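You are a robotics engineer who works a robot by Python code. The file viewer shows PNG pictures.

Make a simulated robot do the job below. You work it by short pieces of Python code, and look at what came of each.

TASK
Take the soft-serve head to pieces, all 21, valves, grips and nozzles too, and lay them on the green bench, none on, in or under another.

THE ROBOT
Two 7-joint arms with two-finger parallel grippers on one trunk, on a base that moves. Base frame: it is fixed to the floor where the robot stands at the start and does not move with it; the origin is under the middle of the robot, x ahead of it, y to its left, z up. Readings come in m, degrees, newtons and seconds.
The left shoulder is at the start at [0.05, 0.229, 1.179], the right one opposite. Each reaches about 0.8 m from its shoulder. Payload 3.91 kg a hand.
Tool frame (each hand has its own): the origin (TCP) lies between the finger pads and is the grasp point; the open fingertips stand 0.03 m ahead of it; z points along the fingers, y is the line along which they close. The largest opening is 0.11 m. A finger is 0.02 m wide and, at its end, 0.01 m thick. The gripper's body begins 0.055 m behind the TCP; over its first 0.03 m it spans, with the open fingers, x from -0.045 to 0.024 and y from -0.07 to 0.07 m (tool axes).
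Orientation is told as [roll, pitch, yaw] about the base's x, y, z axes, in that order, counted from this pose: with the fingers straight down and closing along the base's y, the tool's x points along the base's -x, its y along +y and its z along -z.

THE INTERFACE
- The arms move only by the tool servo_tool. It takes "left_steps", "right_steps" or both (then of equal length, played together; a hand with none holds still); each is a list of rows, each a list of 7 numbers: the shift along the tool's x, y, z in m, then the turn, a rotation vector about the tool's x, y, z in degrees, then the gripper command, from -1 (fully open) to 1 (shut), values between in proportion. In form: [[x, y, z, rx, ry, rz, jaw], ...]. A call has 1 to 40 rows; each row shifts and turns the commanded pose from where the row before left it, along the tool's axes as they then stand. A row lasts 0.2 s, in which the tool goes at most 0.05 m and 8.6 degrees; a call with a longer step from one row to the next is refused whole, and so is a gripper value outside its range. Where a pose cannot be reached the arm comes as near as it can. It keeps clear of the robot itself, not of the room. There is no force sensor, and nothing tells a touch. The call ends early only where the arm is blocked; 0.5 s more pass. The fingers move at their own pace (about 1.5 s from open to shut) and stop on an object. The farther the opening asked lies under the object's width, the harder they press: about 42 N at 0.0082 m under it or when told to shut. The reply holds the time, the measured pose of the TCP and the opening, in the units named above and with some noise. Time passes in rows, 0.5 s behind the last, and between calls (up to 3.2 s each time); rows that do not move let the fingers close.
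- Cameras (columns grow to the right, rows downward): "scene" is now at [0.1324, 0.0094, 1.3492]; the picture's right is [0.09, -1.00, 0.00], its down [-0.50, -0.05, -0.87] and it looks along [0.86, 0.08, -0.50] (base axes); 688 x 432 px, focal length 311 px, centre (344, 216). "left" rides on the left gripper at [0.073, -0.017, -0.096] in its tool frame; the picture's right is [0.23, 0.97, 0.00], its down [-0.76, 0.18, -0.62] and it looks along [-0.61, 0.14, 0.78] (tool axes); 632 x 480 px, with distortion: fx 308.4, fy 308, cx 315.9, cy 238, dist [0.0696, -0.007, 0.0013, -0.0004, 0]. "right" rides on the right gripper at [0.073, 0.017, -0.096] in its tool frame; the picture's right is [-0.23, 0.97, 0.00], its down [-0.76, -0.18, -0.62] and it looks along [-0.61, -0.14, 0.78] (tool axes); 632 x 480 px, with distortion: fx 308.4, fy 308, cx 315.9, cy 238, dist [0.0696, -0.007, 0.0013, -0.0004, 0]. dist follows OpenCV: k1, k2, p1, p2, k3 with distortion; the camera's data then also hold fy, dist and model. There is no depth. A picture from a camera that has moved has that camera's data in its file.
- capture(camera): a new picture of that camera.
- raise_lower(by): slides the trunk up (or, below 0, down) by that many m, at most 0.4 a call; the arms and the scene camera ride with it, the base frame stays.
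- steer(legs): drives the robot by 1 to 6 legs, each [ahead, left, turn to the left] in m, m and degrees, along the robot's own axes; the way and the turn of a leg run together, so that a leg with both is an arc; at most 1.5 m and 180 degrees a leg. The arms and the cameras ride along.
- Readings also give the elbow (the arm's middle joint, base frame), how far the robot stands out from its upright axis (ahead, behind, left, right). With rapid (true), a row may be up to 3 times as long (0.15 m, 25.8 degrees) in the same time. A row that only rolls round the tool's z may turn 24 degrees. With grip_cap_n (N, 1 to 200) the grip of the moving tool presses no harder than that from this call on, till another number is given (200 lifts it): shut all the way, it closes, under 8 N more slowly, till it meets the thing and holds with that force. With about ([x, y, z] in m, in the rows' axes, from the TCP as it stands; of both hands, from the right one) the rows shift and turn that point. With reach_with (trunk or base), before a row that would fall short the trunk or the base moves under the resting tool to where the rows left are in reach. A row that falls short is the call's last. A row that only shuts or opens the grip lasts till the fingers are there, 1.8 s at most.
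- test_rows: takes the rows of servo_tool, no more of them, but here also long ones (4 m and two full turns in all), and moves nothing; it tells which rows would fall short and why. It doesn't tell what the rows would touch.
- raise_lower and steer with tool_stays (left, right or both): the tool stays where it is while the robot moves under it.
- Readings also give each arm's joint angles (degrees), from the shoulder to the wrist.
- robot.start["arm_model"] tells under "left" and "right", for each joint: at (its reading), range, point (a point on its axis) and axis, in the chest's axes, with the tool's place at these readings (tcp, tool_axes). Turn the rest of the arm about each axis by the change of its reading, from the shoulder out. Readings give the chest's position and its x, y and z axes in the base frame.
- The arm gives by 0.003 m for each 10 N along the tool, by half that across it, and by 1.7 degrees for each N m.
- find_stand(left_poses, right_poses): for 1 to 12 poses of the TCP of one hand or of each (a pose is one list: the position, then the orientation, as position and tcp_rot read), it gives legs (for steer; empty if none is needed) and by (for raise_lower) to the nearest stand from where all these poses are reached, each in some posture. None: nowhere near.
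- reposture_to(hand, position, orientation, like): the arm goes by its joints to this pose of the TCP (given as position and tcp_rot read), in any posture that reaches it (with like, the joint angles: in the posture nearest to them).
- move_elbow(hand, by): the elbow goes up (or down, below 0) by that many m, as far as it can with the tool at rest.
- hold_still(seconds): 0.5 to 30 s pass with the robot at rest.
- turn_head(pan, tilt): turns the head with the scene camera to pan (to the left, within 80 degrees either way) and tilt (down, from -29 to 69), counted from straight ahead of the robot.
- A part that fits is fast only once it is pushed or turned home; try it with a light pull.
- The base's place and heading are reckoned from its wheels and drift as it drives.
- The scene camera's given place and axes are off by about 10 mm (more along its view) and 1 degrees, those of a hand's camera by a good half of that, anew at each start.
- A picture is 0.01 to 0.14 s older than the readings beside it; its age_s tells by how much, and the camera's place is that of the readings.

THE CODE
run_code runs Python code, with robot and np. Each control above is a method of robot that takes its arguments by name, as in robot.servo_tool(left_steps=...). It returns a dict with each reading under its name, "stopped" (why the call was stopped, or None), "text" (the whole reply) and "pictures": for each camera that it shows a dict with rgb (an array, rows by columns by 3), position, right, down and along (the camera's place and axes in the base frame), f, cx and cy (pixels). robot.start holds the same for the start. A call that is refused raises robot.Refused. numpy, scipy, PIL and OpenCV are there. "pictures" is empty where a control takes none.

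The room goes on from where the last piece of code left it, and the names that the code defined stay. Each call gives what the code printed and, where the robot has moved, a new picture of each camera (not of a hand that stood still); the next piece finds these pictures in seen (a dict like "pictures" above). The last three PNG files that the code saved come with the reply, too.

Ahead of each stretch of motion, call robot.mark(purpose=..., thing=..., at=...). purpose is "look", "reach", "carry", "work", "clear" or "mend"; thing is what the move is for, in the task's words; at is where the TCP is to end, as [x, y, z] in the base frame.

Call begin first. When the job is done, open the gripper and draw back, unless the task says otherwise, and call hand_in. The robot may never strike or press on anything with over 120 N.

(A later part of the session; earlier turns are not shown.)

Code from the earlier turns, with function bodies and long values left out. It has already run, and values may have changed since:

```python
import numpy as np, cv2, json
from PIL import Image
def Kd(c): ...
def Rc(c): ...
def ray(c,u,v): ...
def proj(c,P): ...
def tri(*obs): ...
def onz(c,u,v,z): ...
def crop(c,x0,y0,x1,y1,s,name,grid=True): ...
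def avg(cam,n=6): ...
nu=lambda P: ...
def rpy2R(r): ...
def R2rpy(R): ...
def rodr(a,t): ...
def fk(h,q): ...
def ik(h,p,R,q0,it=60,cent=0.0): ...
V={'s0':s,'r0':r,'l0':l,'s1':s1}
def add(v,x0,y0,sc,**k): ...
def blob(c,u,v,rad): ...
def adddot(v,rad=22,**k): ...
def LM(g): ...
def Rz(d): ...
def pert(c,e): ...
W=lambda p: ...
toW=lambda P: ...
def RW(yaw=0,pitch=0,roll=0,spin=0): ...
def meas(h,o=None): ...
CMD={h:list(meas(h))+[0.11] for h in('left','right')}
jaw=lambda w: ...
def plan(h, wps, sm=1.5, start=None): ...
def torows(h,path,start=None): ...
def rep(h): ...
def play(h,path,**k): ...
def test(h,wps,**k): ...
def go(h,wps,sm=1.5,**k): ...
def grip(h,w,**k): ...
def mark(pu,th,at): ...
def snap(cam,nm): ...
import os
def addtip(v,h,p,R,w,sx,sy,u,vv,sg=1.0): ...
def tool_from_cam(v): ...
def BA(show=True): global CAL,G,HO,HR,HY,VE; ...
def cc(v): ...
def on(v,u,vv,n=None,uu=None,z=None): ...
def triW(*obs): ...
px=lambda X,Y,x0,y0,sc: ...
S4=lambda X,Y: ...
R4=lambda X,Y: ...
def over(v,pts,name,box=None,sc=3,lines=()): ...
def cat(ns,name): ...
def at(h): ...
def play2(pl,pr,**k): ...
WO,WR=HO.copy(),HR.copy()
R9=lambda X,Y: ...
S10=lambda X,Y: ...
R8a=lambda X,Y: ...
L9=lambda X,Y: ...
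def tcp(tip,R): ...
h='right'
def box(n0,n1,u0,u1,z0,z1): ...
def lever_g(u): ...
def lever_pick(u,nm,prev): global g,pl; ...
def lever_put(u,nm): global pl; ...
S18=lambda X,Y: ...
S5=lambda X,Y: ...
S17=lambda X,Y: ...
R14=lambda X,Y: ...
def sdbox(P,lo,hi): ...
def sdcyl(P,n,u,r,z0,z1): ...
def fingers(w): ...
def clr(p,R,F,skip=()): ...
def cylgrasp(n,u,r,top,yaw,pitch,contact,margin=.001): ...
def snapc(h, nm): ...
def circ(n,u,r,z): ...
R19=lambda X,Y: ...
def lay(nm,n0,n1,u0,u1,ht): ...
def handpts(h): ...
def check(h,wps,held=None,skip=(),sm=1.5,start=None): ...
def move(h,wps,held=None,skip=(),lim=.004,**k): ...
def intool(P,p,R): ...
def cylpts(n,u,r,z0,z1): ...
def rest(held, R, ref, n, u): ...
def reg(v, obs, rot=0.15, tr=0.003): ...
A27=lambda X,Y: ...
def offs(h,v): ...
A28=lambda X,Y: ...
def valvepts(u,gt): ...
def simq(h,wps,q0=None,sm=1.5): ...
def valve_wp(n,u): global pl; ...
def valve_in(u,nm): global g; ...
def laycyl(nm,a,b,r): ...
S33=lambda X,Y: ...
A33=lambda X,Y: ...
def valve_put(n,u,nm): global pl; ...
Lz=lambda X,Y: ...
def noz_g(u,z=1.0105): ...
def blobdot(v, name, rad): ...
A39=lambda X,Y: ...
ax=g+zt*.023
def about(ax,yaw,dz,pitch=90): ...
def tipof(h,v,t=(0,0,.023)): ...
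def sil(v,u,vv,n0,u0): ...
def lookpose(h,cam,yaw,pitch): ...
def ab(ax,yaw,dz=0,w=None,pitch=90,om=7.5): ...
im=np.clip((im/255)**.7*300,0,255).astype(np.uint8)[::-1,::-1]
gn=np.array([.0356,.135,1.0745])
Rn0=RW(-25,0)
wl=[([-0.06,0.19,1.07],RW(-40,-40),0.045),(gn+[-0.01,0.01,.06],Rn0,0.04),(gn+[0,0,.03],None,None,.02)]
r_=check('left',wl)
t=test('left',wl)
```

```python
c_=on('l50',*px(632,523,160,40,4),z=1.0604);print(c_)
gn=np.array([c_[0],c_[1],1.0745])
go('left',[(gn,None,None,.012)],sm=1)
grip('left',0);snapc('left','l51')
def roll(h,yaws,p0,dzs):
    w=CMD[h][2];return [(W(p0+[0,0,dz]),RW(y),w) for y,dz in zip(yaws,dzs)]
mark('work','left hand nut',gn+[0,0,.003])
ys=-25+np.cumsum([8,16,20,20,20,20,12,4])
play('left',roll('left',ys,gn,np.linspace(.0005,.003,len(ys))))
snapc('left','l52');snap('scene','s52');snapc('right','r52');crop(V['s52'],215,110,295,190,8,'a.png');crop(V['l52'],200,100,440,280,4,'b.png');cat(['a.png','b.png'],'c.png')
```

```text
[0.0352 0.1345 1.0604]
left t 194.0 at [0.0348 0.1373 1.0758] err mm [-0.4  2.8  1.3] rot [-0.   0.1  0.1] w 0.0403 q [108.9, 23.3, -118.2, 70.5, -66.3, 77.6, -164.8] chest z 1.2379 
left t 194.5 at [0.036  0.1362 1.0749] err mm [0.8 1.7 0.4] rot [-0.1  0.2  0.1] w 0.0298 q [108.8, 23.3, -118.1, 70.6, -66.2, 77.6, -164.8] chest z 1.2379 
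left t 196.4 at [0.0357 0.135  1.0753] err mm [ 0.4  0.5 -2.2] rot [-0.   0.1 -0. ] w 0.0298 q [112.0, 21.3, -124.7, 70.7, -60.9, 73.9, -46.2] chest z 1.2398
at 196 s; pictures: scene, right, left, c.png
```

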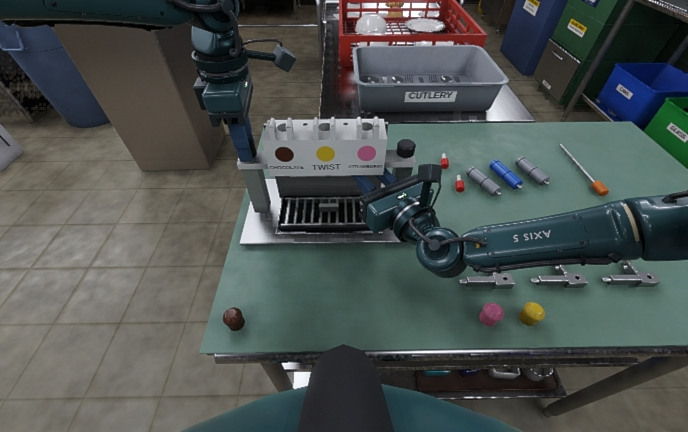

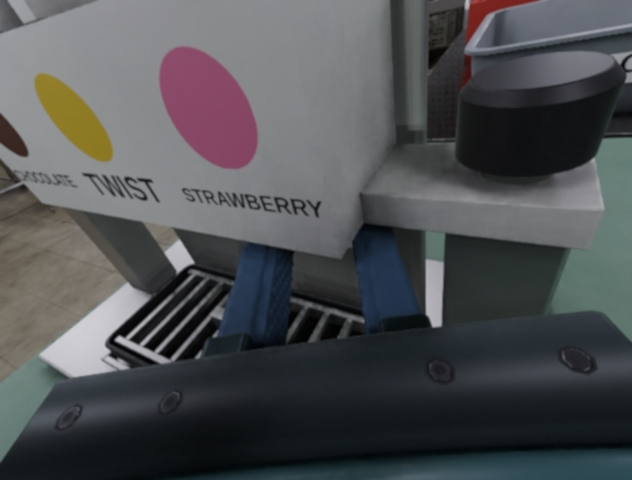

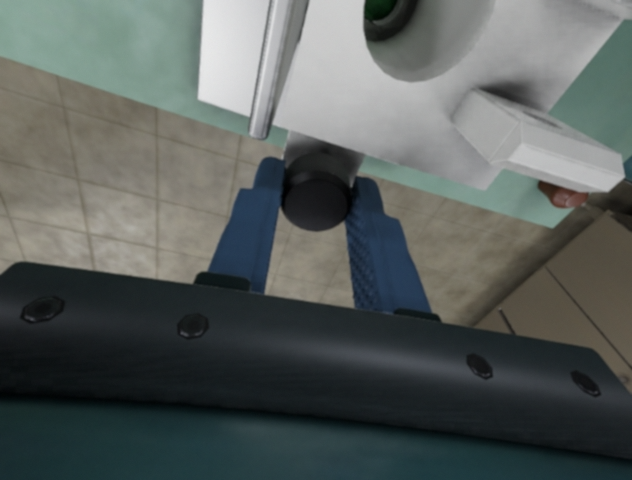

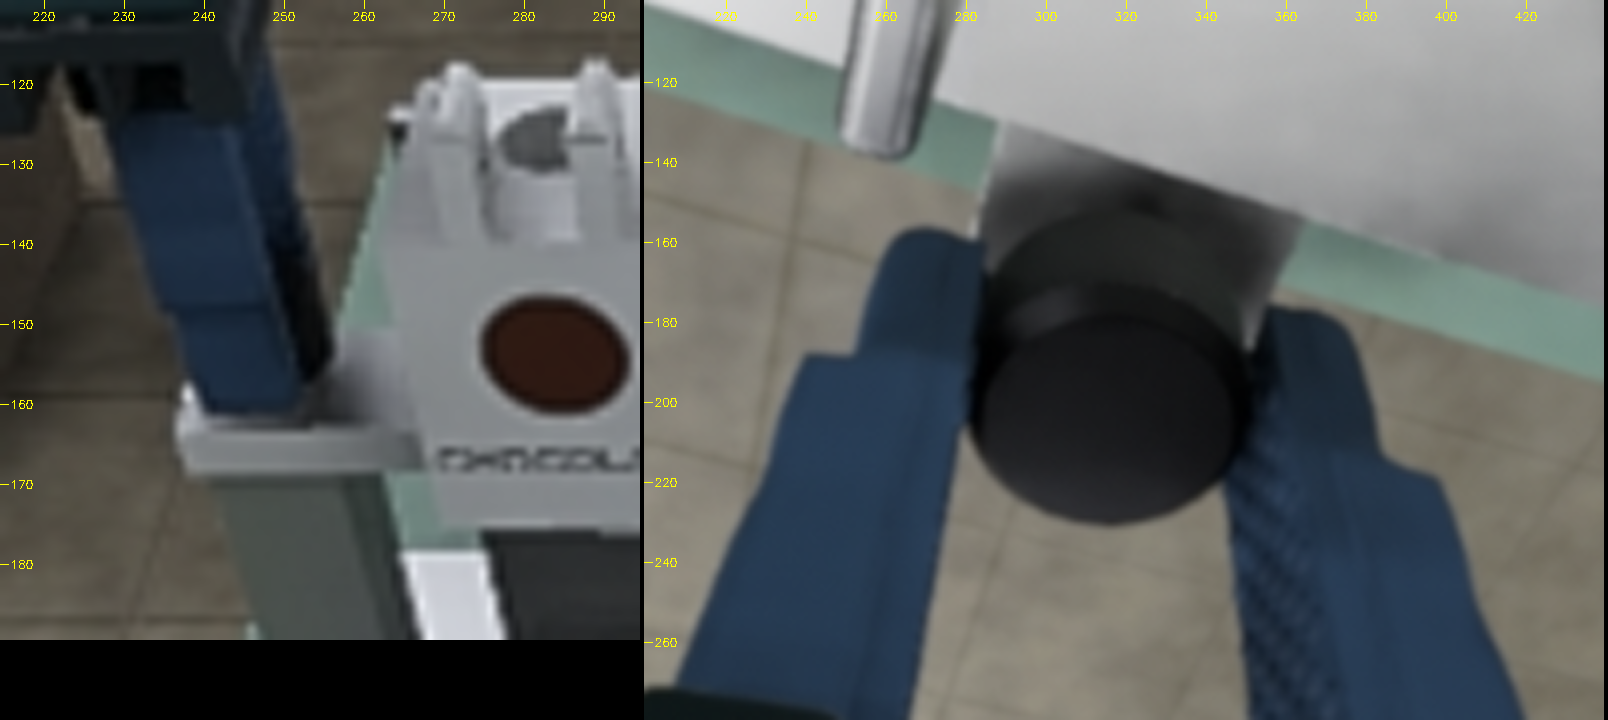

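```python
l=avg('left',12);im=l['rgb'].astype(float);im=np.clip((im/255)**.55*300,0,255).astype(np.uint8)
crop(im,340,0,500,90,8,'a.png')
for z in(1.03,1.04,1.05):print(z,[on('l52',*p,z=z).round(4) for p in[(380,20),(397,0),(380,41),(418,0)]])
print(np.abs(V['l52']['rgb'][175:235,285:350].astype(float)-V['l51']['rgb'][175:235,285:350]).mean())
crop(V['l51'],260,130,380,250,5,'b.png');crop(V['l52'],260,130,380,250,5,'c.png');cat(['b.png','c.png'],'d.png')
```

```text
1.03 [array([0.0318, 0.0724, 1.03  ]), array([0.0285, 0.0656, 1.03  ]), array([0.0289, 0.0782, 1.03  ]), array([0.0214, 0.0634, 1.03  ])]
1.04 [array([0.0336, 0.0721, 1.04  ]), array([0.0306, 0.0657, 1.04  ]), array([0.0309, 0.0775, 1.04  ]), array([0.0239, 0.0637, 1.04  ])]
1.05 [array([0.0354, 0.0718, 1.05  ]), array([0.0326, 0.0659, 1.05  ]), array([0.0329, 0.0768, 1.05  ]), array([0.0265, 0.064 , 1.05  ])]
15.73965811965812
at 196 s; pictures: a.png, d.png
```

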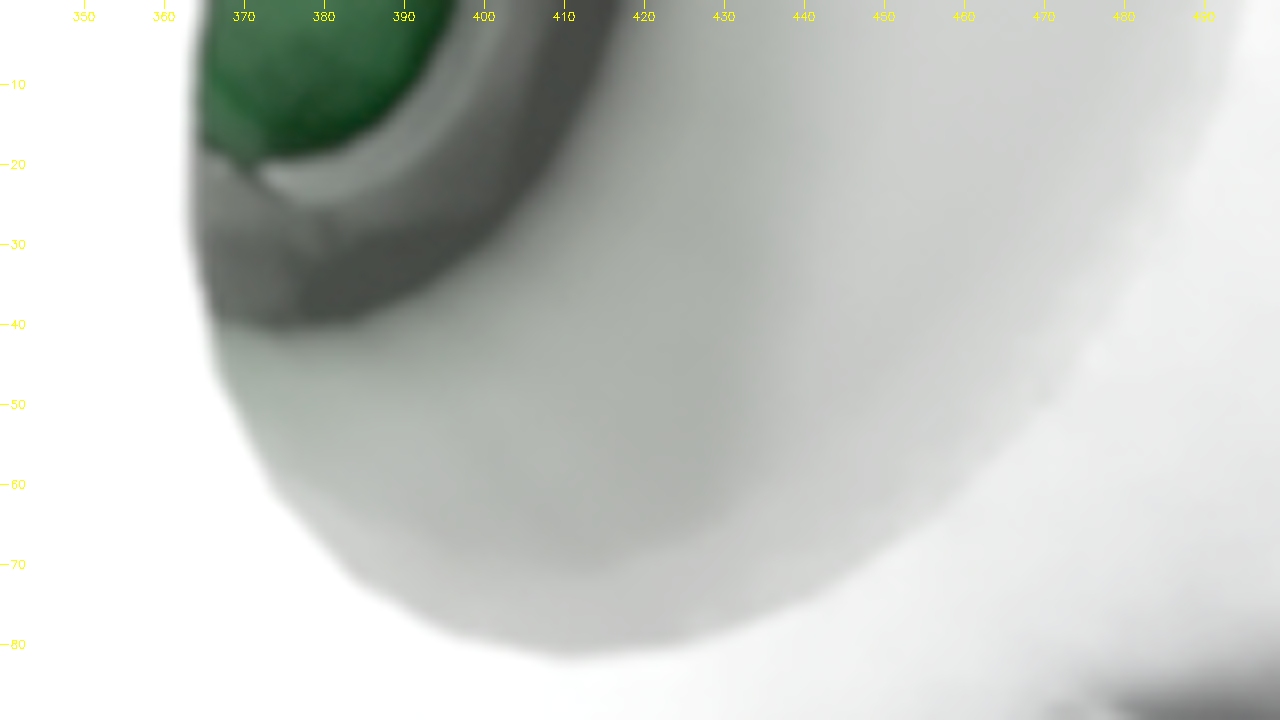

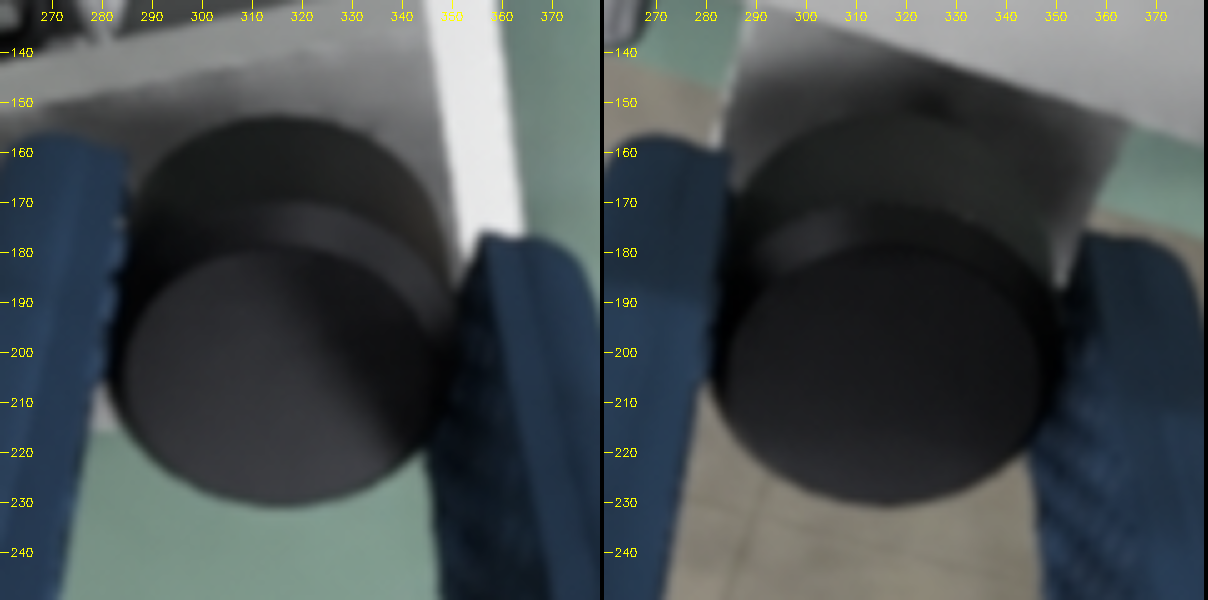

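```python
ys=95+np.cumsum([8,16,22,22,22,22,22,22,20,14,5]);print(ys[-1])
play('left',roll('left',ys,gn,np.linspace(.003,.005,len(ys))))
snapc('left','l53');snap('scene','s53');snapc('right','r53');crop(V['s53'],215,110,295,190,8,'a.png');crop(V['l53'],200,100,440,280,4,'b.png');cat(['a.png','b.png'],'c.png')
```

```text
290
left t 199.0 at [0.0336 0.1364 1.0771] err mm [-1.7  1.9 -2.4] rot [0.1 0.  0.2] w 0.0298 q [113.8, 20.7, -127.2, 71.0, -58.5, 72.8, 148.2] chest z 1.2379
at 199 s; pictures: scene, left, c.png
```

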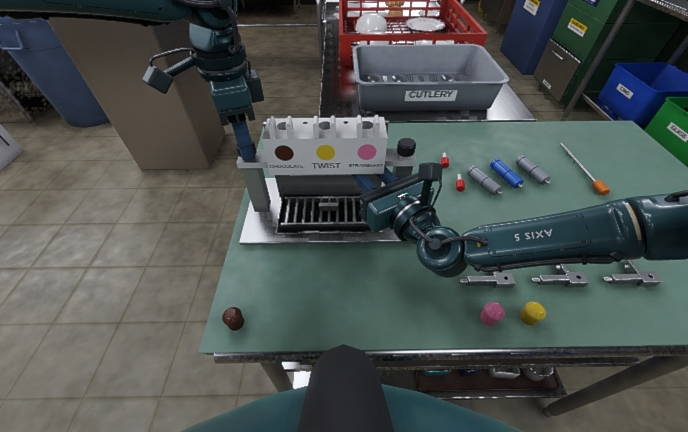

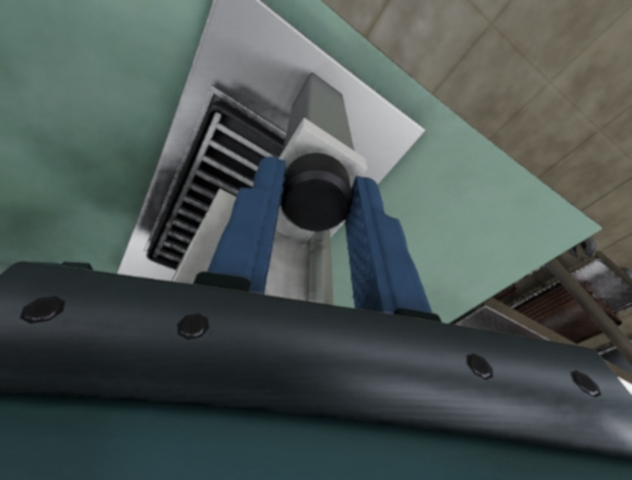

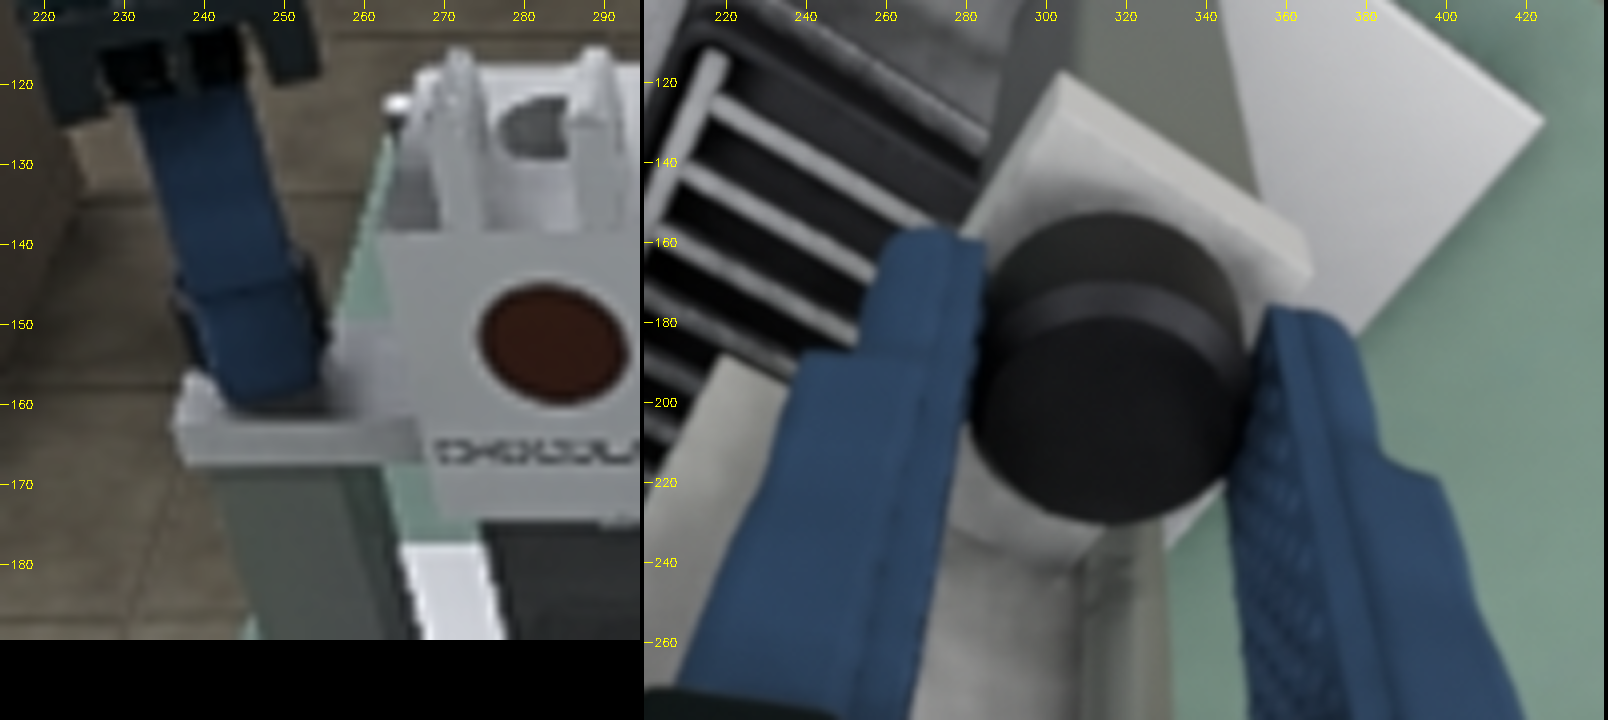

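```python
go('left',[(gn+[0,0,.009],None,None,.003)],sm=1)
snapc('left','l54')
```

```text
left t 199.6 at [0.0336 0.1364 1.0771] err mm [-1.7  1.9 -6.4] rot [0.  0.  0.1] w 0.0298 q [113.8, 20.6, -127.2, 71.0, -58.4, 72.9, 148.1] chest z 1.2379
at 200 s; pictures: scene
```

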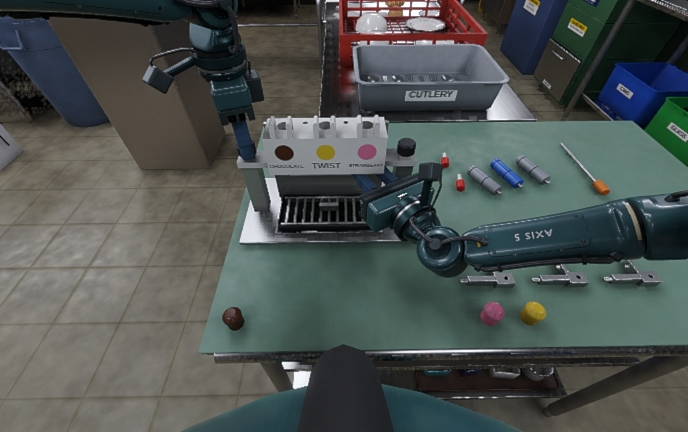

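```python
mark('reach','left hand nut',gn+[0,0,.002])
go('left',[(gn+[0,0,.002],None,0.038,.005)],sm=1)
grip('left',0.038)
ys=290-np.cumsum([10,20]+[23]*11+[20,12]);print(ys[-1])
play('left',roll('left',ys,gn,[.002]*len(ys)))
grip('left',0)
snapc('left','l55');snap('scene','s55');crop(V['l51'],220,70,400,250,4,'b.png');crop(V['l55'],220,70,400,250,4,'c.png');cat(['b.png','c.png'],'d.png')
```

```text
left t 200.7 at [0.0358 0.1353 1.0792] err mm [0.6 0.9 2.7] rot [-0.1 -0.   0.1] w 0.0377 q [113.7, 20.5, -127.1, 70.5, -58.3, 73.2, 147.8] chest z 1.2373 
left t 201.0 at [0.0358 0.1361 1.0782] err mm [0.5 1.7 1.7] rot [-0.1 -0.   0.1] w 0.0377 q [113.6, 20.5, -127.1, 70.4, -58.3, 73.2, 147.8] chest z 1.2373 
-25
left t 204.4 at [0.035  0.1359 1.0786] err mm [-0.2  1.4  2.1] rot [ 0.1 -0.  -0.3] w 0.0377 q [99.3, 26.4, -100.3, 70.8, -80.2, 87.0, -162.0] chest z 1.2388 
left t 205.0 at [0.035  0.136  1.0785] err mm [-0.3  1.5  2. ] rot [ 0.1 -0.  -0.3] w 0.0296 q [99.3, 26.4, -100.3, 70.8, -80.2, 87.0, -161.9] chest z 1.2388
at 205 s; pictures: scene, left, d.png
```

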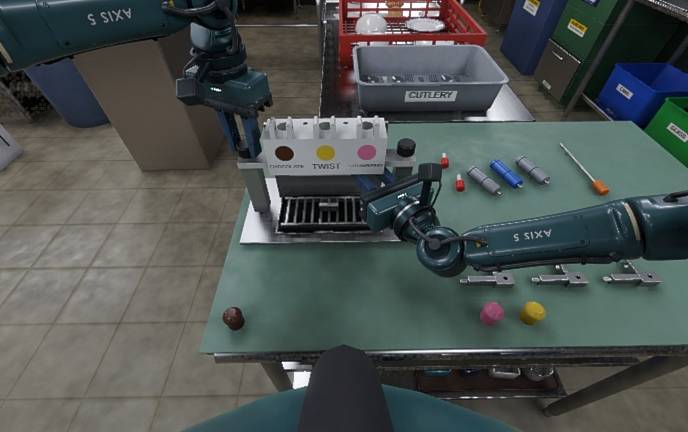

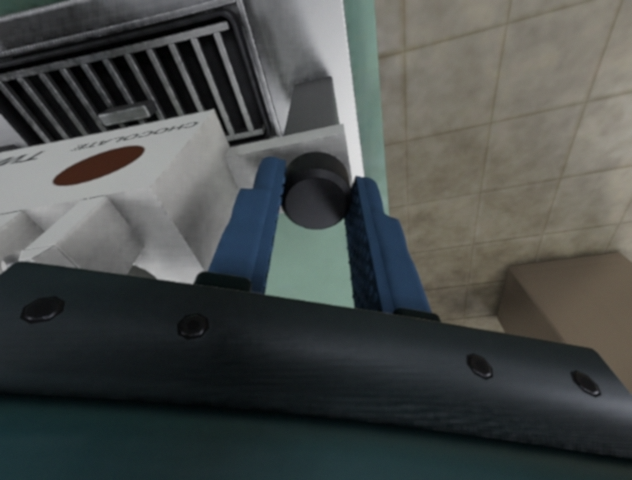

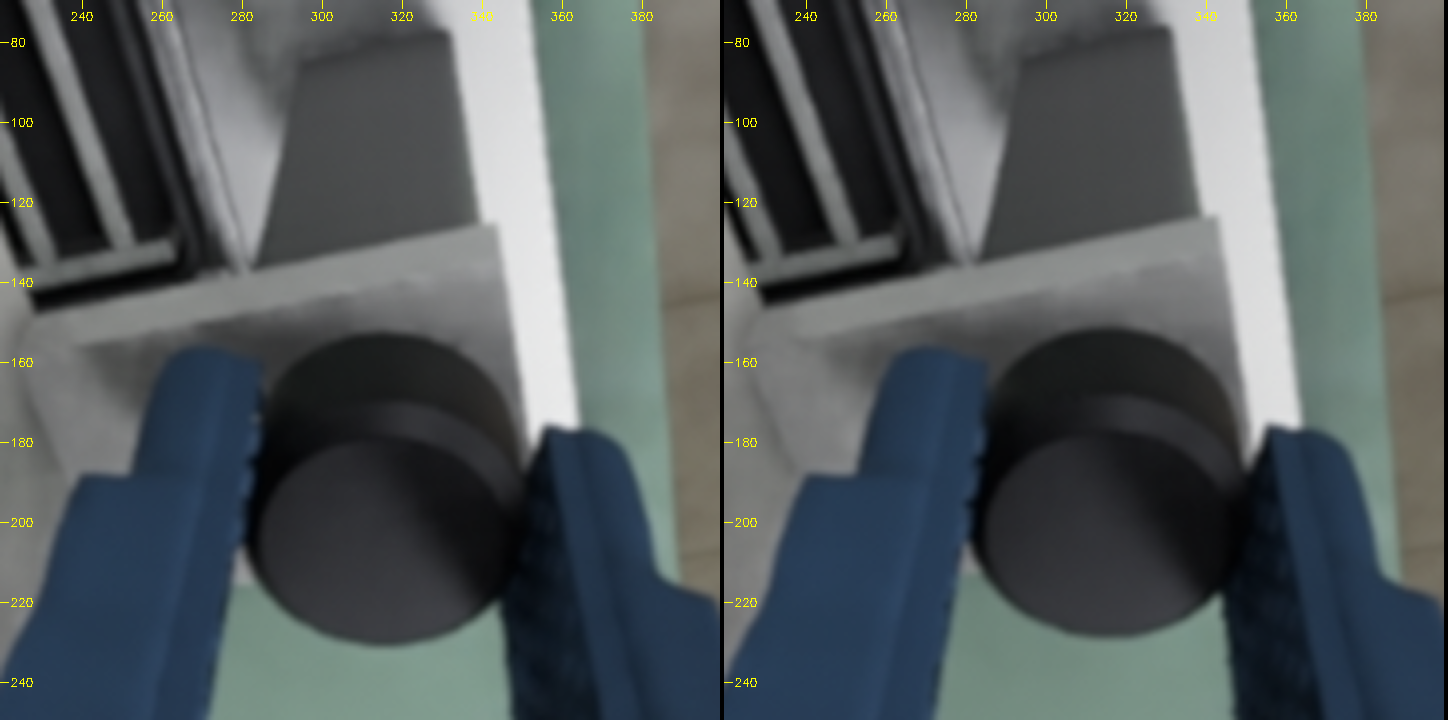

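```python
def shift(a,b,x0,y0,x1,y1):
    A=cv2.cvtColor(V[a]['rgb'],cv2.COLOR_RGB2GRAY).astype(np.float32);B=cv2.cvtColor(V[b]['rgb'],cv2.COLOR_RGB2GRAY).astype(np.float32)
    M=np.array([[1,0,x0],[0,1,y0]],np.float32);cc_,M=cv2.findTransformECC(A[y0:y1,x0:x1].copy(),B,M,cv2.MOTION_TRANSLATION,(3,100,1e-5),None,3);return M[:,2]-[x0,y0]
def edgey(v,x0,x1,y0,y1):
    A=cv2.cvtColor(V[v]['rgb'],cv2.COLOR_RGB2GRAY).astype(float)[y0:y1,x0:x1].mean(1);d=abs(np.gradient(A));d=np.maximum(d-d.max()*.4,0);return (d*np.arange(y0,y1)).sum()/d.sum()
obs=[]
for (x,y,kw) in[(343,126,dict(z=1.0245)),(215,110,dict(z=1.0245)),(100,165,dict(n=0)),(331,77,dict(z=.908)),(225,25,dict(z=.925)),(153,190,dict(z=1.0947)),(105,198,dict(z=1.0947))]:
    r_=22 if x==100 else 11
    s_=shift('l51','l55',x-2*r_ if x==100 else x-r_,y-r_,x+2*r_ if x==100 else x+r_,y+r_);P=on('l51',x,y,**kw);obs.append((P,x+s_[0],y+s_[1]));print((x,y),s_)
VE.pop('l55',None);reg('l55',obs,rot=.3,tr=.005)
print('hand rise',tipof('left','l55')-tipof('left','l51'))
for v in('l51','l55'):
    y1,y2=edgey(v,311,321,146,160),edgey(v,311,321,223,238);n0=.0352
    out=[]
    for y,r_ in((y1,.0157),(y2,-.0135)):
        o_,rr=ray(cc(v),316,y);o_=toW(o_);rr=rr@WR;dist=np.hypot(*(np.array([.0352,.1345])-o_[:2]))-r_;out.append(o_[2]+rr[2]*dist/np.hypot(*rr[:2]))
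    print(v,y1,y2,np.round(out,4))
```

```text
(343, 126) [-0.8326 -1.9615]
(215, 110) [ 0.4618 -1.065 ]
(100, 165) [ 3.7587 -1.5165]
(331, 77) [-0.7991 -0.9016]
(225, 25) [-0.1287 -0.1414]
(153, 190) [ 9.5168 -8.6613]
(105, 198) [ 5.608  -2.7214]
l55 camera shift mm [-1.  -1.9  1.9] rot [0.37 0.4  0.22] res [ 1.  -0.8  1.2 -0.7  0.5 -0.9 -0.8  0.3 -0.7  0.4 -2.8  3.4  1.7 -2.1]
hand rise [ 0.0003 -0.0007  0.0026]
l51 152.6751269035533 231.1657538195445 [1.0408 1.0592]
l55 151.39441535776615 229.0096061479347 [1.0429 1.0607]
at 205 s; pictures: none, as the robot has not moved
```

```python
from scipy import ndimage as ni
def sliver(v,us=(-.065,0,.065)):
    c=cc(v);im=c['rgb'].astype(float);out=[]
    for u in us:
        zs=np.linspace(1.014,.990,97);prof=[]
        for du in(-.0015,0,.0015):
            q=proj(c,[W([.0275,u+du,z]) for z in zs]);prof.append(np.stack([ni.map_coordinates(im[...,k],[q[:,1],q[:,0]],order=1,mode='nearest') for k in range(3)],1))
        p=np.mean(prof,0);gr=(p[:,1]-(p[:,0]+p[:,2])/2);red=p[:,0]
        i=np.argmin(red[:70]);d=np.gradient(red)
        a=np.maximum(-d[:i]-(-d[:i]).max()*.3,0);b=np.maximum(d[i:i+22]-d[i:i+22].max()*.3,0)
        e1=(a*zs[:i]).sum()/a.sum();e2=(b*zs[i:i+22]).sum()/b.sum();out.append((round((e1-e2)*1e3,2),round(np.clip(gr-np.median(gr[-15:]),0,None).sum()*.25,1)))
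    return out
for v,a in(('r39',0),('r42',30),('r47',83),('r48',97),('r46',44)):print(v,a,sliver(v))
crop(V['r42'],300,228,345,256,12,'a.png');crop(V['r47'],300,228,345,256,12,'b.png');cat(['a.png','b.png'],'c.png')
crop(V['r42'],160,268,205,296,12,'a.png');crop(V['r47'],160,268,205,296,12,'b.png');cat(['a.png','b.png'],'d.png')
A=np.vstack([np.array(Image.open(x)) for x in('c.png','d.png')]).astype(float);os.remove('c.png');os.remove('d.png');Image.fromarray(np.clip(A*2.2,0,255).astype(np.uint8)).save('e.png')
```

```text
r39 0 [(np.float64(7.38), np.float64(94.2)), (np.float64(7.97), np.float64(112.8)), (np.float64(7.54), np.float64(98.0))]
r42 30 [(np.float64(2.68), np.float64(16.4)), (np.float64(2.1), np.float64(17.8)), (np.float64(2.03), np.float64(15.9))]
r47 83 [(np.float64(3.01), np.float64(16.8)), (np.float64(2.21), np.float64(15.2)), (np.float64(2.13), np.float64(23.0))]
r48 97 [(np.float64(11.65), np.float64(1.9)), (np.float64(1.98), np.float64(2.6)), (np.float64(5.01), np.float64(6.3))]
r46 44 [(np.float64(2.38), np.float64(10.2)), (np.float64(1.83), np.float64(10.2)), (np.float64(4.92), np.float64(28.2))]
at 205 s; pictures: e.png
```

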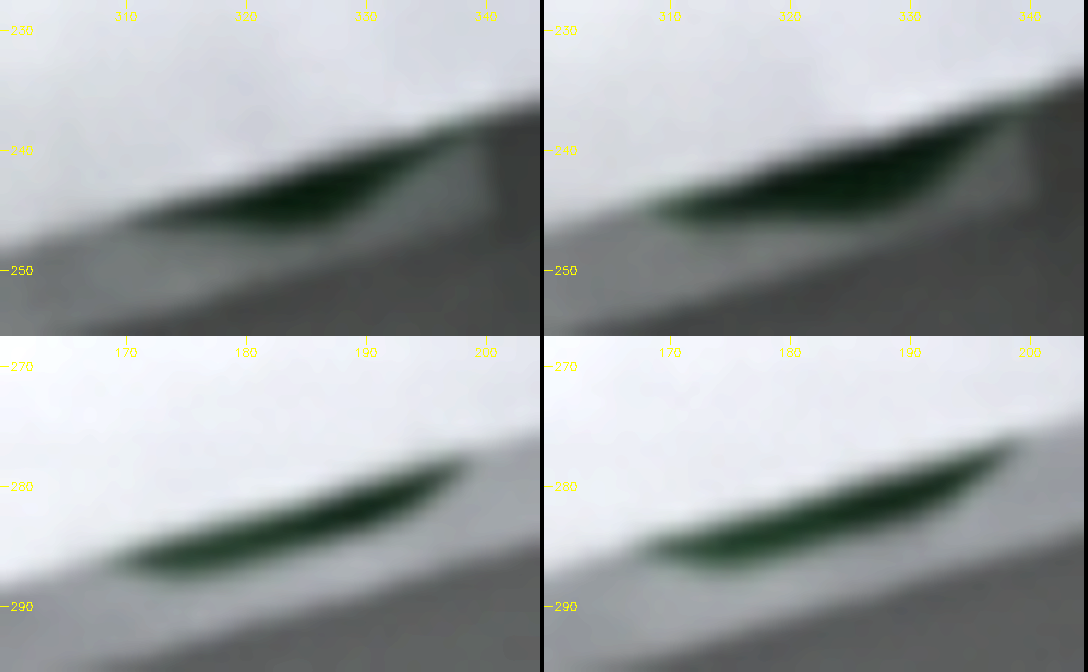

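```python
mark('work','left hand nut',gn+[0,0,.007])
ys=-25+np.cumsum([10,20,23,23,23,23,14,4]);print(ys[-1])
play('left',roll('left',ys,gn,np.linspace(.003,.007,len(ys))))
snapc('left','l56')
```

```text
115
left t 207.0 at [0.0361 0.1364 1.0788] err mm [ 0.9  1.9 -2.7] rot [-0.1  0.   0.3] w 0.0292 q [104.9, 25.1, -109.7, 70.8, -72.7, 82.1, -22.6] chest z 1.2361
at 207 s; pictures: scene, left
```

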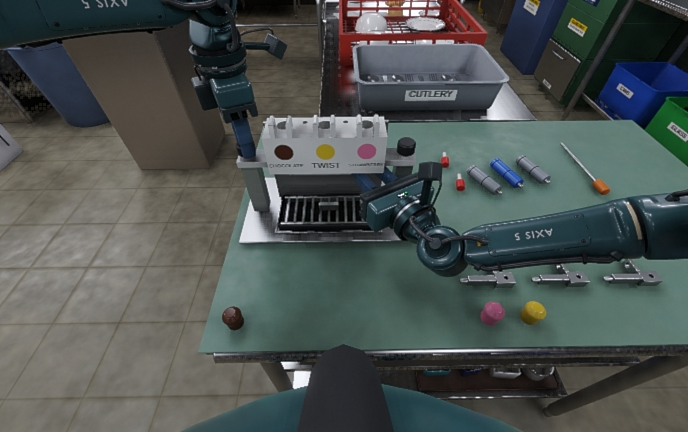

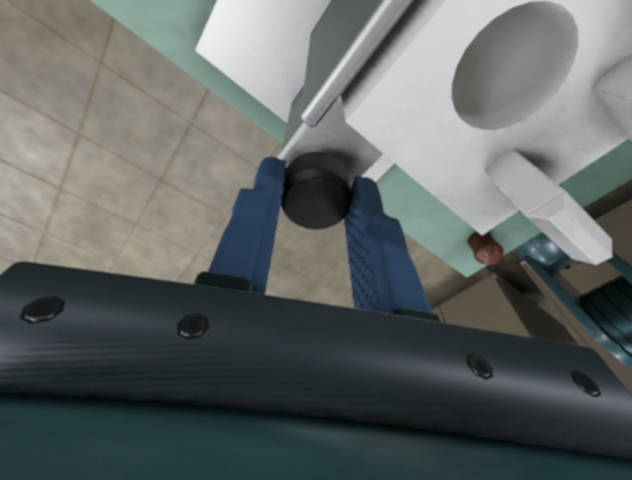

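```python
ys=115+np.cumsum([10,20,23,23,23,23,23,23,14,5]);print(ys[-1])
play('left',roll('left',ys,gn,np.linspace(.007,.009,len(ys))))
snapc('left','l57');snap('scene','s57');crop(V['s57'],215,110,295,190,8,'a.png')
```

```text
302
left t 209.3 at [0.0357 0.1368 1.0796] err mm [ 0.5  2.4 -3.9] rot [0.1 0.2 0.1] w 0.0292 q [113.8, 20.5, -127.0, 70.7, -58.4, 73.4, 160.0] chest z 1.2378
at 209 s; pictures: scene, right, left, a.png
```

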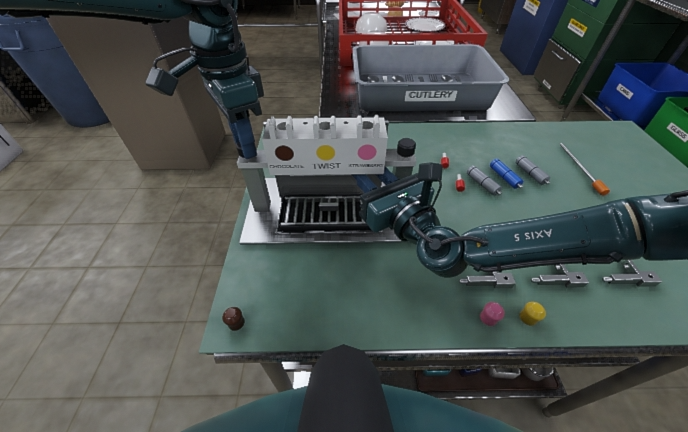

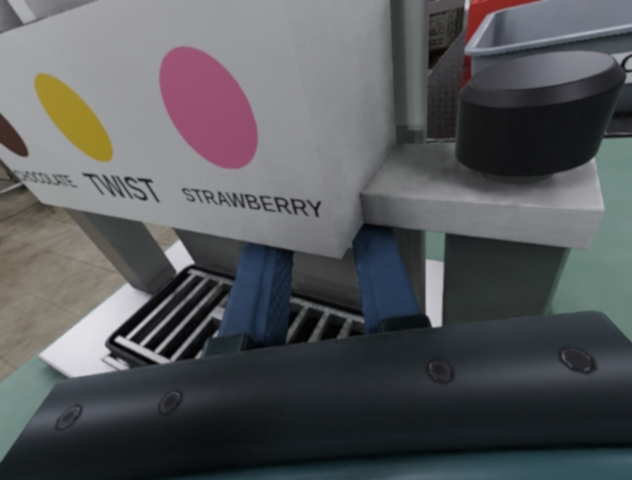

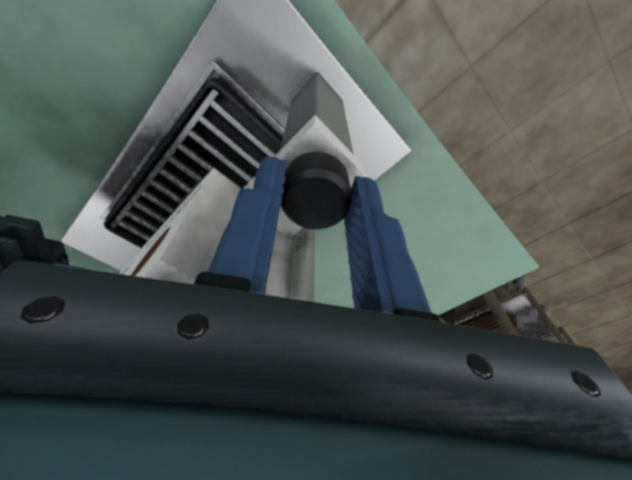

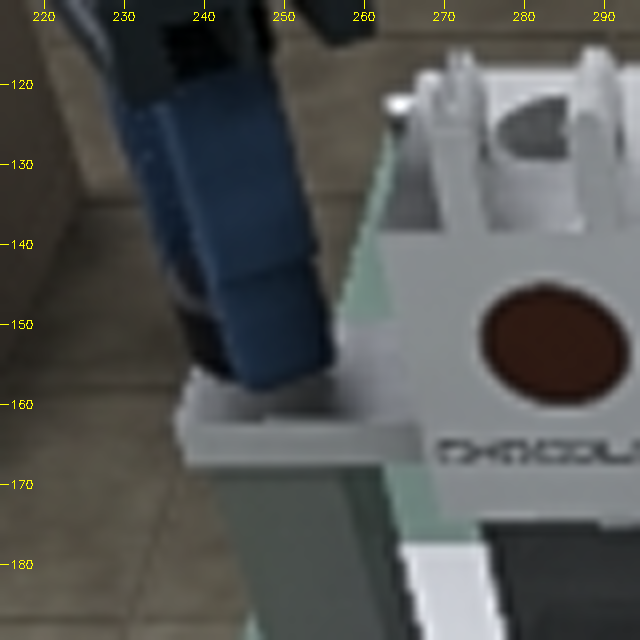

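```python
def sweep(y0,y1):
    D=abs(y1-y0);n=int(np.ceil((D+30)/23.3));w=np.r_[.4,.85,np.ones(n-4),.75,.3];return y0+np.sign(y1-y0)*np.cumsum(w)*D/w.sum() if D/w.sum()<23.9 else y0+np.sign(y1-y0)*np.cumsum(np.r_[w[:3],1,w[3:]])*D/(w.sum()+1)
def back(h,p0,dz,y0,y1,nm):
    mark('reach',nm,p0+[0,0,dz])
    play(h,[(W(p0+[0,0,dz]),RW(y0),0.),(W(p0+[0,0,dz]),RW(y0),0.038),(W(p0+[0,0,dz]),RW(y0),0.038),(W(p0+[0,0,dz]),RW(y0),0.038)]+[(W(p0+[0,0,dz]),RW(y),.038) for y in sweep(y0,y1)])
    grip(h,0)
def fwd(h,p0,dz0,dz1,y0,y1,nm):
    mark('work',nm,p0+[0,0,dz1]);ys=sweep(y0,y1);play(h,roll(h,ys,p0,np.linspace(dz0,dz1,len(ys))))
back('left',gn,.0035,302,-25,'left hand nut')
fwd('left',gn,.005,.009,-25,115,'left hand nut')
snapc('left','l58')
```

```text
left t 213.8 at [0.0349 0.1368 1.0804] err mm [-0.3  2.3  2.4] rot [ 0.  -0.1 -0. ] w 0.0381 q [100.4, 26.4, -101.5, 71.0, -79.0, 86.5, -161.9] chest z 1.2377 
left t 214.6 at [0.0349 0.1368 1.0802] err mm [-0.3  2.3  2.2] rot [ 0.  -0.1 -0. ] w 0.0297 q [100.3, 26.4, -101.5, 70.9, -79.0, 86.5, -161.9] chest z 1.2377 
left t 216.6 at [0.0366 0.1347 1.0807] err mm [ 1.3  0.2 -2.8] rot [0.  0.  0.2] w 0.0297 q [104.7, 25.1, -109.2, 70.7, -73.1, 82.5, -22.6] chest z 1.2362
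at 217 s; pictures: scene, left
```

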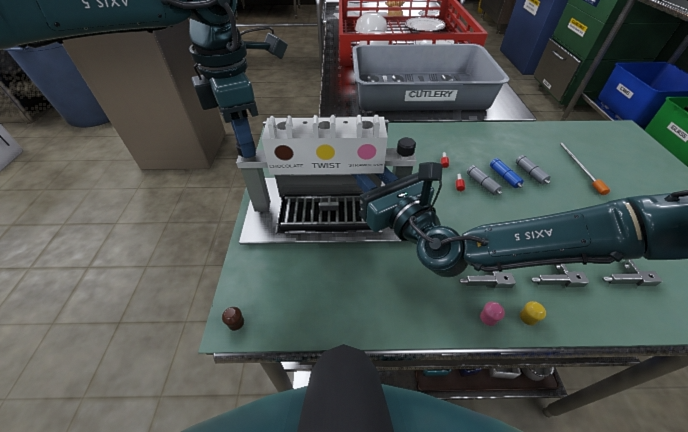

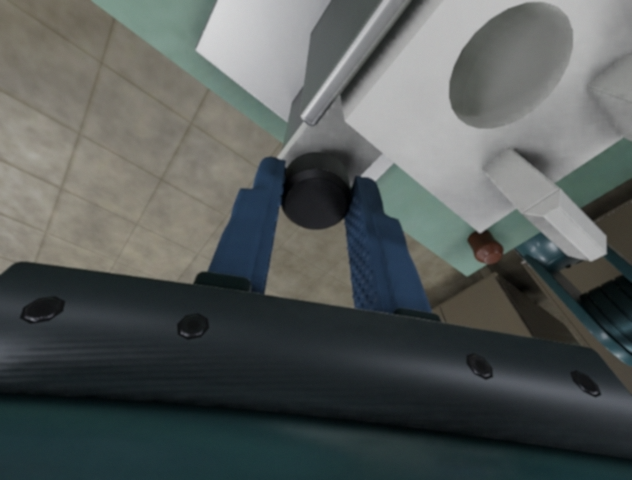

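```python
fwd('left',gn,.009,.011,115,302,'left hand nut')
snapc('left','l59');snap('scene','s59');crop(V['s59'],215,110,295,190,8,'a.png')
```

```text
left t 218.9 at [0.0355 0.1371 1.0814] err mm [ 0.2  2.6 -4.1] rot [0.1 0.3 0.1] w 0.0297 q [113.4, 20.8, -126.2, 70.7, -59.1, 73.8, 160.2] chest z 1.2399
at 219 s; pictures: scene, left, a.png
```

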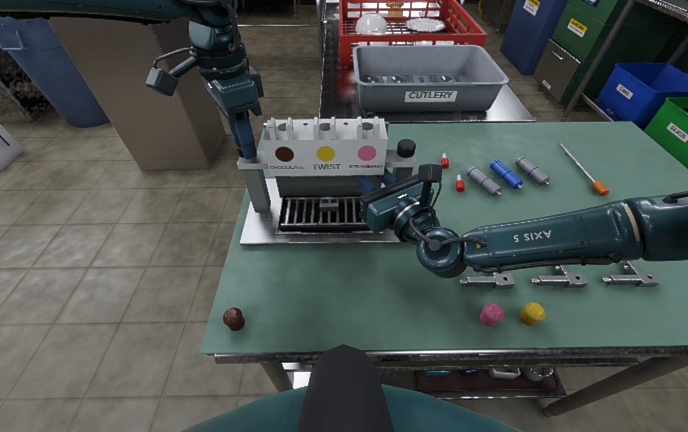

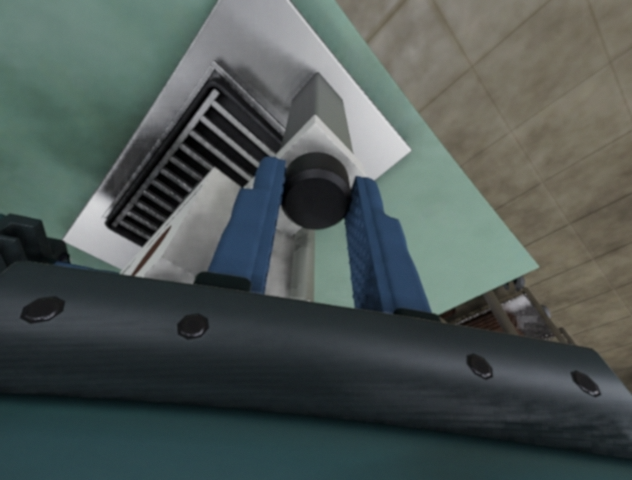

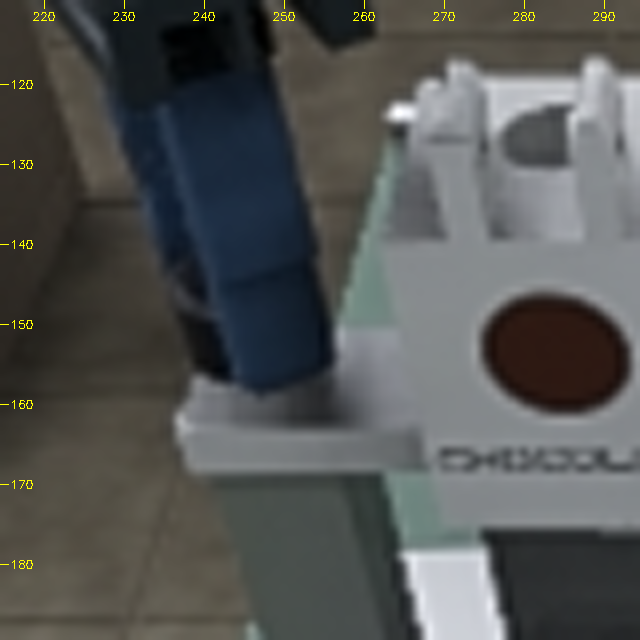

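```python
back('left',gn,.005,302,-25,'left hand nut')
fwd('left',gn,.007,.0125,-25,302,'left hand nut')
snapc('left','l60');snap('scene','s60');crop(V['s60'],215,110,295,190,8,'a.png')
```

```text
left t 223.4 at [0.0353 0.137  1.0816] err mm [0.  2.6 2.1] rot [ 0.1 -0.  -0.4] w 0.0375 q [99.0, 26.4, -99.9, 70.6, -80.4, 87.4, -162.1] chest z 1.241 
left t 223.9 at [0.035  0.1367 1.0815] err mm [-0.2  2.2  2. ] rot [0.1 0.2 0.1] w 0.0295 q [99.0, 26.4, -99.9, 70.7, -80.4, 87.4, -161.7] chest z 1.241 
Traceback (most recent call last):
  File "code82", line 3, in <module>
    fwd('left',gn,.007,.0125,-25,302,'left hand nut')
    ~~~^^^^^^^^^^^^^^^^^^^^^^^^^^^^^^^^^^^^^^^^^^^^^^
  File "code80", line 9, in fwd
    mark('work',nm,p0+[0,0,dz1]);ys=sweep(y0,y1);play(h,roll(h,ys,p0,np.linspace(dz0,dz1,len(ys))))
                                                 ~~~~^^^^^^^^^^^^^^^^^^^^^^^^^^^^^^^^^^^^^^^^^^^^^^
  File "code10", line 37, in play
    seg=path[i:i+40];o=robot.servo_tool(**{h+'_steps':torows(h,seg)},**k);ST['o']=o;CMD[h]=list(seg[-1]);rep(h)
                       ~~~~~~~~~~~~~~~~^^^^^^^^^^^^^^^^^^^^^^^^^^^^^^^^^^
Refused: row 1 steps farther than a row can; nothing moved
at 224 s; pictures: scene, left
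```

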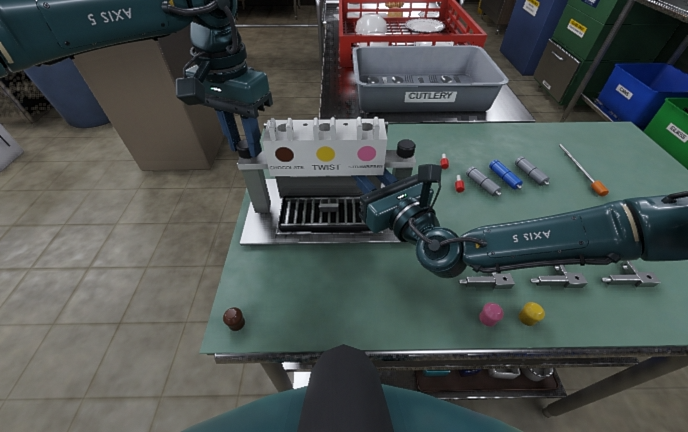

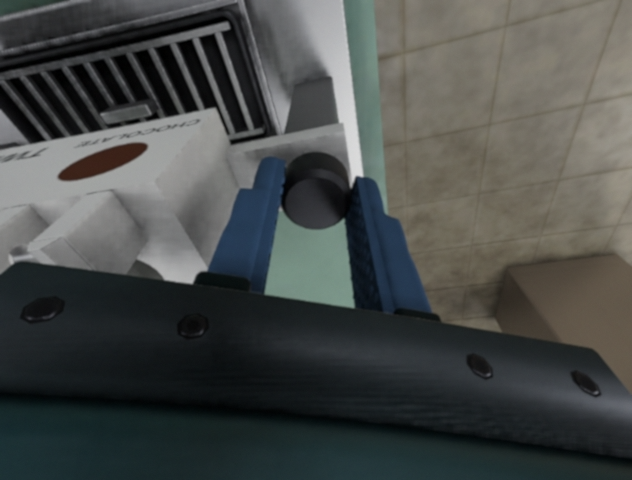

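```python
def fwd(h,p0,dz1,y0,y1,nm):
    mark('work',nm,p0+[0,0,dz1]);ys=sweep(y0,y1);dz0=at(h)[2]-p0[2];play(h,roll(h,ys,p0,np.linspace(dz0,dz1,len(ys)+1)[1:]))
fwd('left',gn,.0125,-25,302,'left hand nut')
snapc('left','l60');snap('scene','s60');crop(V['s60'],215,110,295,190,8,'a.png')
```

```text
left t 227.5 at [0.0359 0.1365 1.0823] err mm [ 0.7  2.  -4.7] rot [ 0.1  0.1 -0.1] w 0.0295 q [113.3, 20.9, -125.7, 70.7, -59.6, 74.2, 160.3] chest z 1.2403
at 228 s; pictures: scene, left, a.png
```

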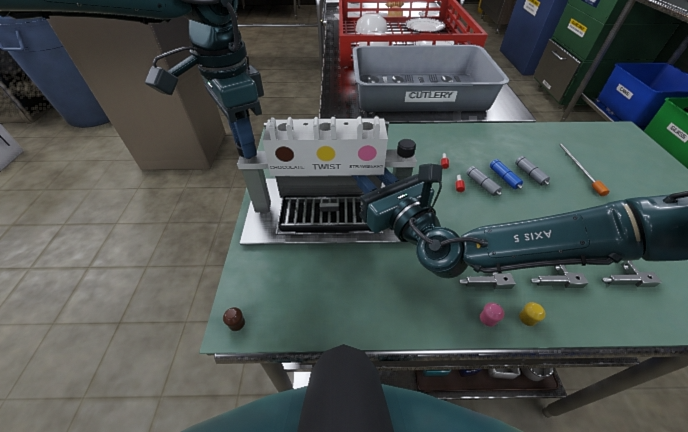

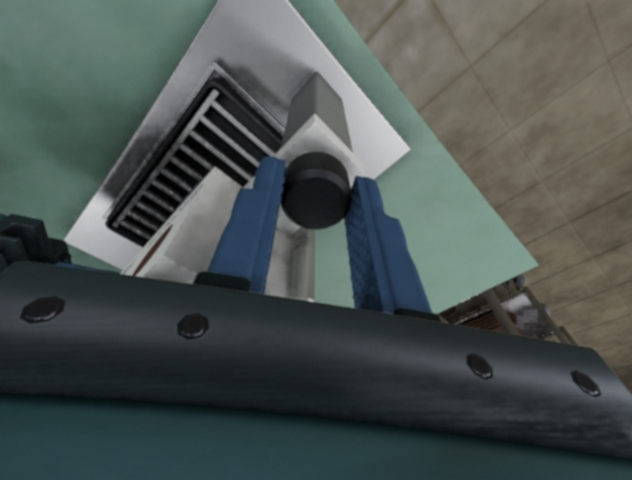

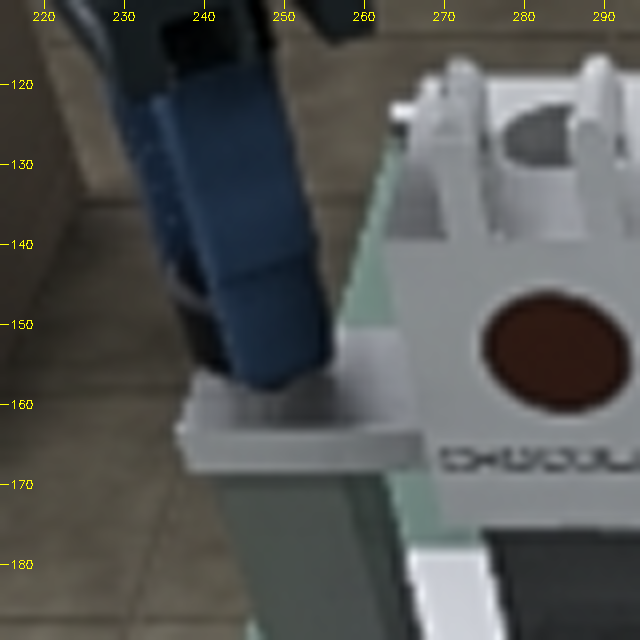

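```python
for a,b in(('l57','l59'),('l59','l60')):
    print(a,b,'ear',shift(a,b,298,105,340,140),'body',shift(a,b,195,160,235,190),'nut',shift(a,b,296,205,336,240),shift(a,b,300,146,335,185))
print(proj(cc('l60'),W([.018,.153,1.0245]))-proj(cc('l60'),W([.018,.153,1.0255])),proj(cc('l60'),W([0,.095,1.0245]))-proj(cc('l60'),W([0,.095,1.0255])))
```

```text
l57 l59 ear [ 0.1049 -0.3955] body [ 0.8008 -0.6591] nut [-0.4682  0.1152] [0.4149 0.5152]
l59 l60 ear [-0.3258 -0.8783] body [ 0.3888 -0.2793] nut [-0.1506 -0.3562] [-0.0399 -0.1825]
[[-0.0042 -0.6543]] [[ 0.4617 -0.8276]]
at 228 s; pictures: none, as the robot has not moved
```

```python
back('left',gn,.0058,302,-25,'left hand nut')
snapc('left','l61a')
fwd('left',gn,.0135,-25,302,'left hand nut')
snapc('left','l61');snap('scene','s61');crop(V['s61'],215,110,295,190,8,'a.png')
crop(V['l51'],220,70,400,250,4,'b.png');crop(V['l61a'],220,70,400,250,4,'c.png');cat(['b.png','c.png'],'d.png')
```

```text
left t 232.3 at [0.0361 0.1361 1.0822] err mm [0.8 1.6 1.9] rot [-0.   0.1 -0.3] w 0.0378 q [99.4, 26.3, -99.8, 70.5, -80.1, 87.6, -162.1] chest z 1.2374 
left t 232.8 at [0.0361 0.136  1.0821] err mm [0.9 1.5 1.8] rot [-0.   0.1 -0.3] w 0.0299 q [99.4, 26.3, -99.8, 70.5, -80.1, 87.6, -162.2] chest z 1.2374 
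left t 236.4 at [0.035  0.1343 1.0897] err mm [-0.2 -0.1  1.7] rot [0.  0.  0.2] w 0.0299 q [114.5, 20.6, -126.5, 70.3, -58.1, 74.5, 159.9] chest z 1.2376
at 236 s; pictures: scene, right, left, a.png, d.png
```

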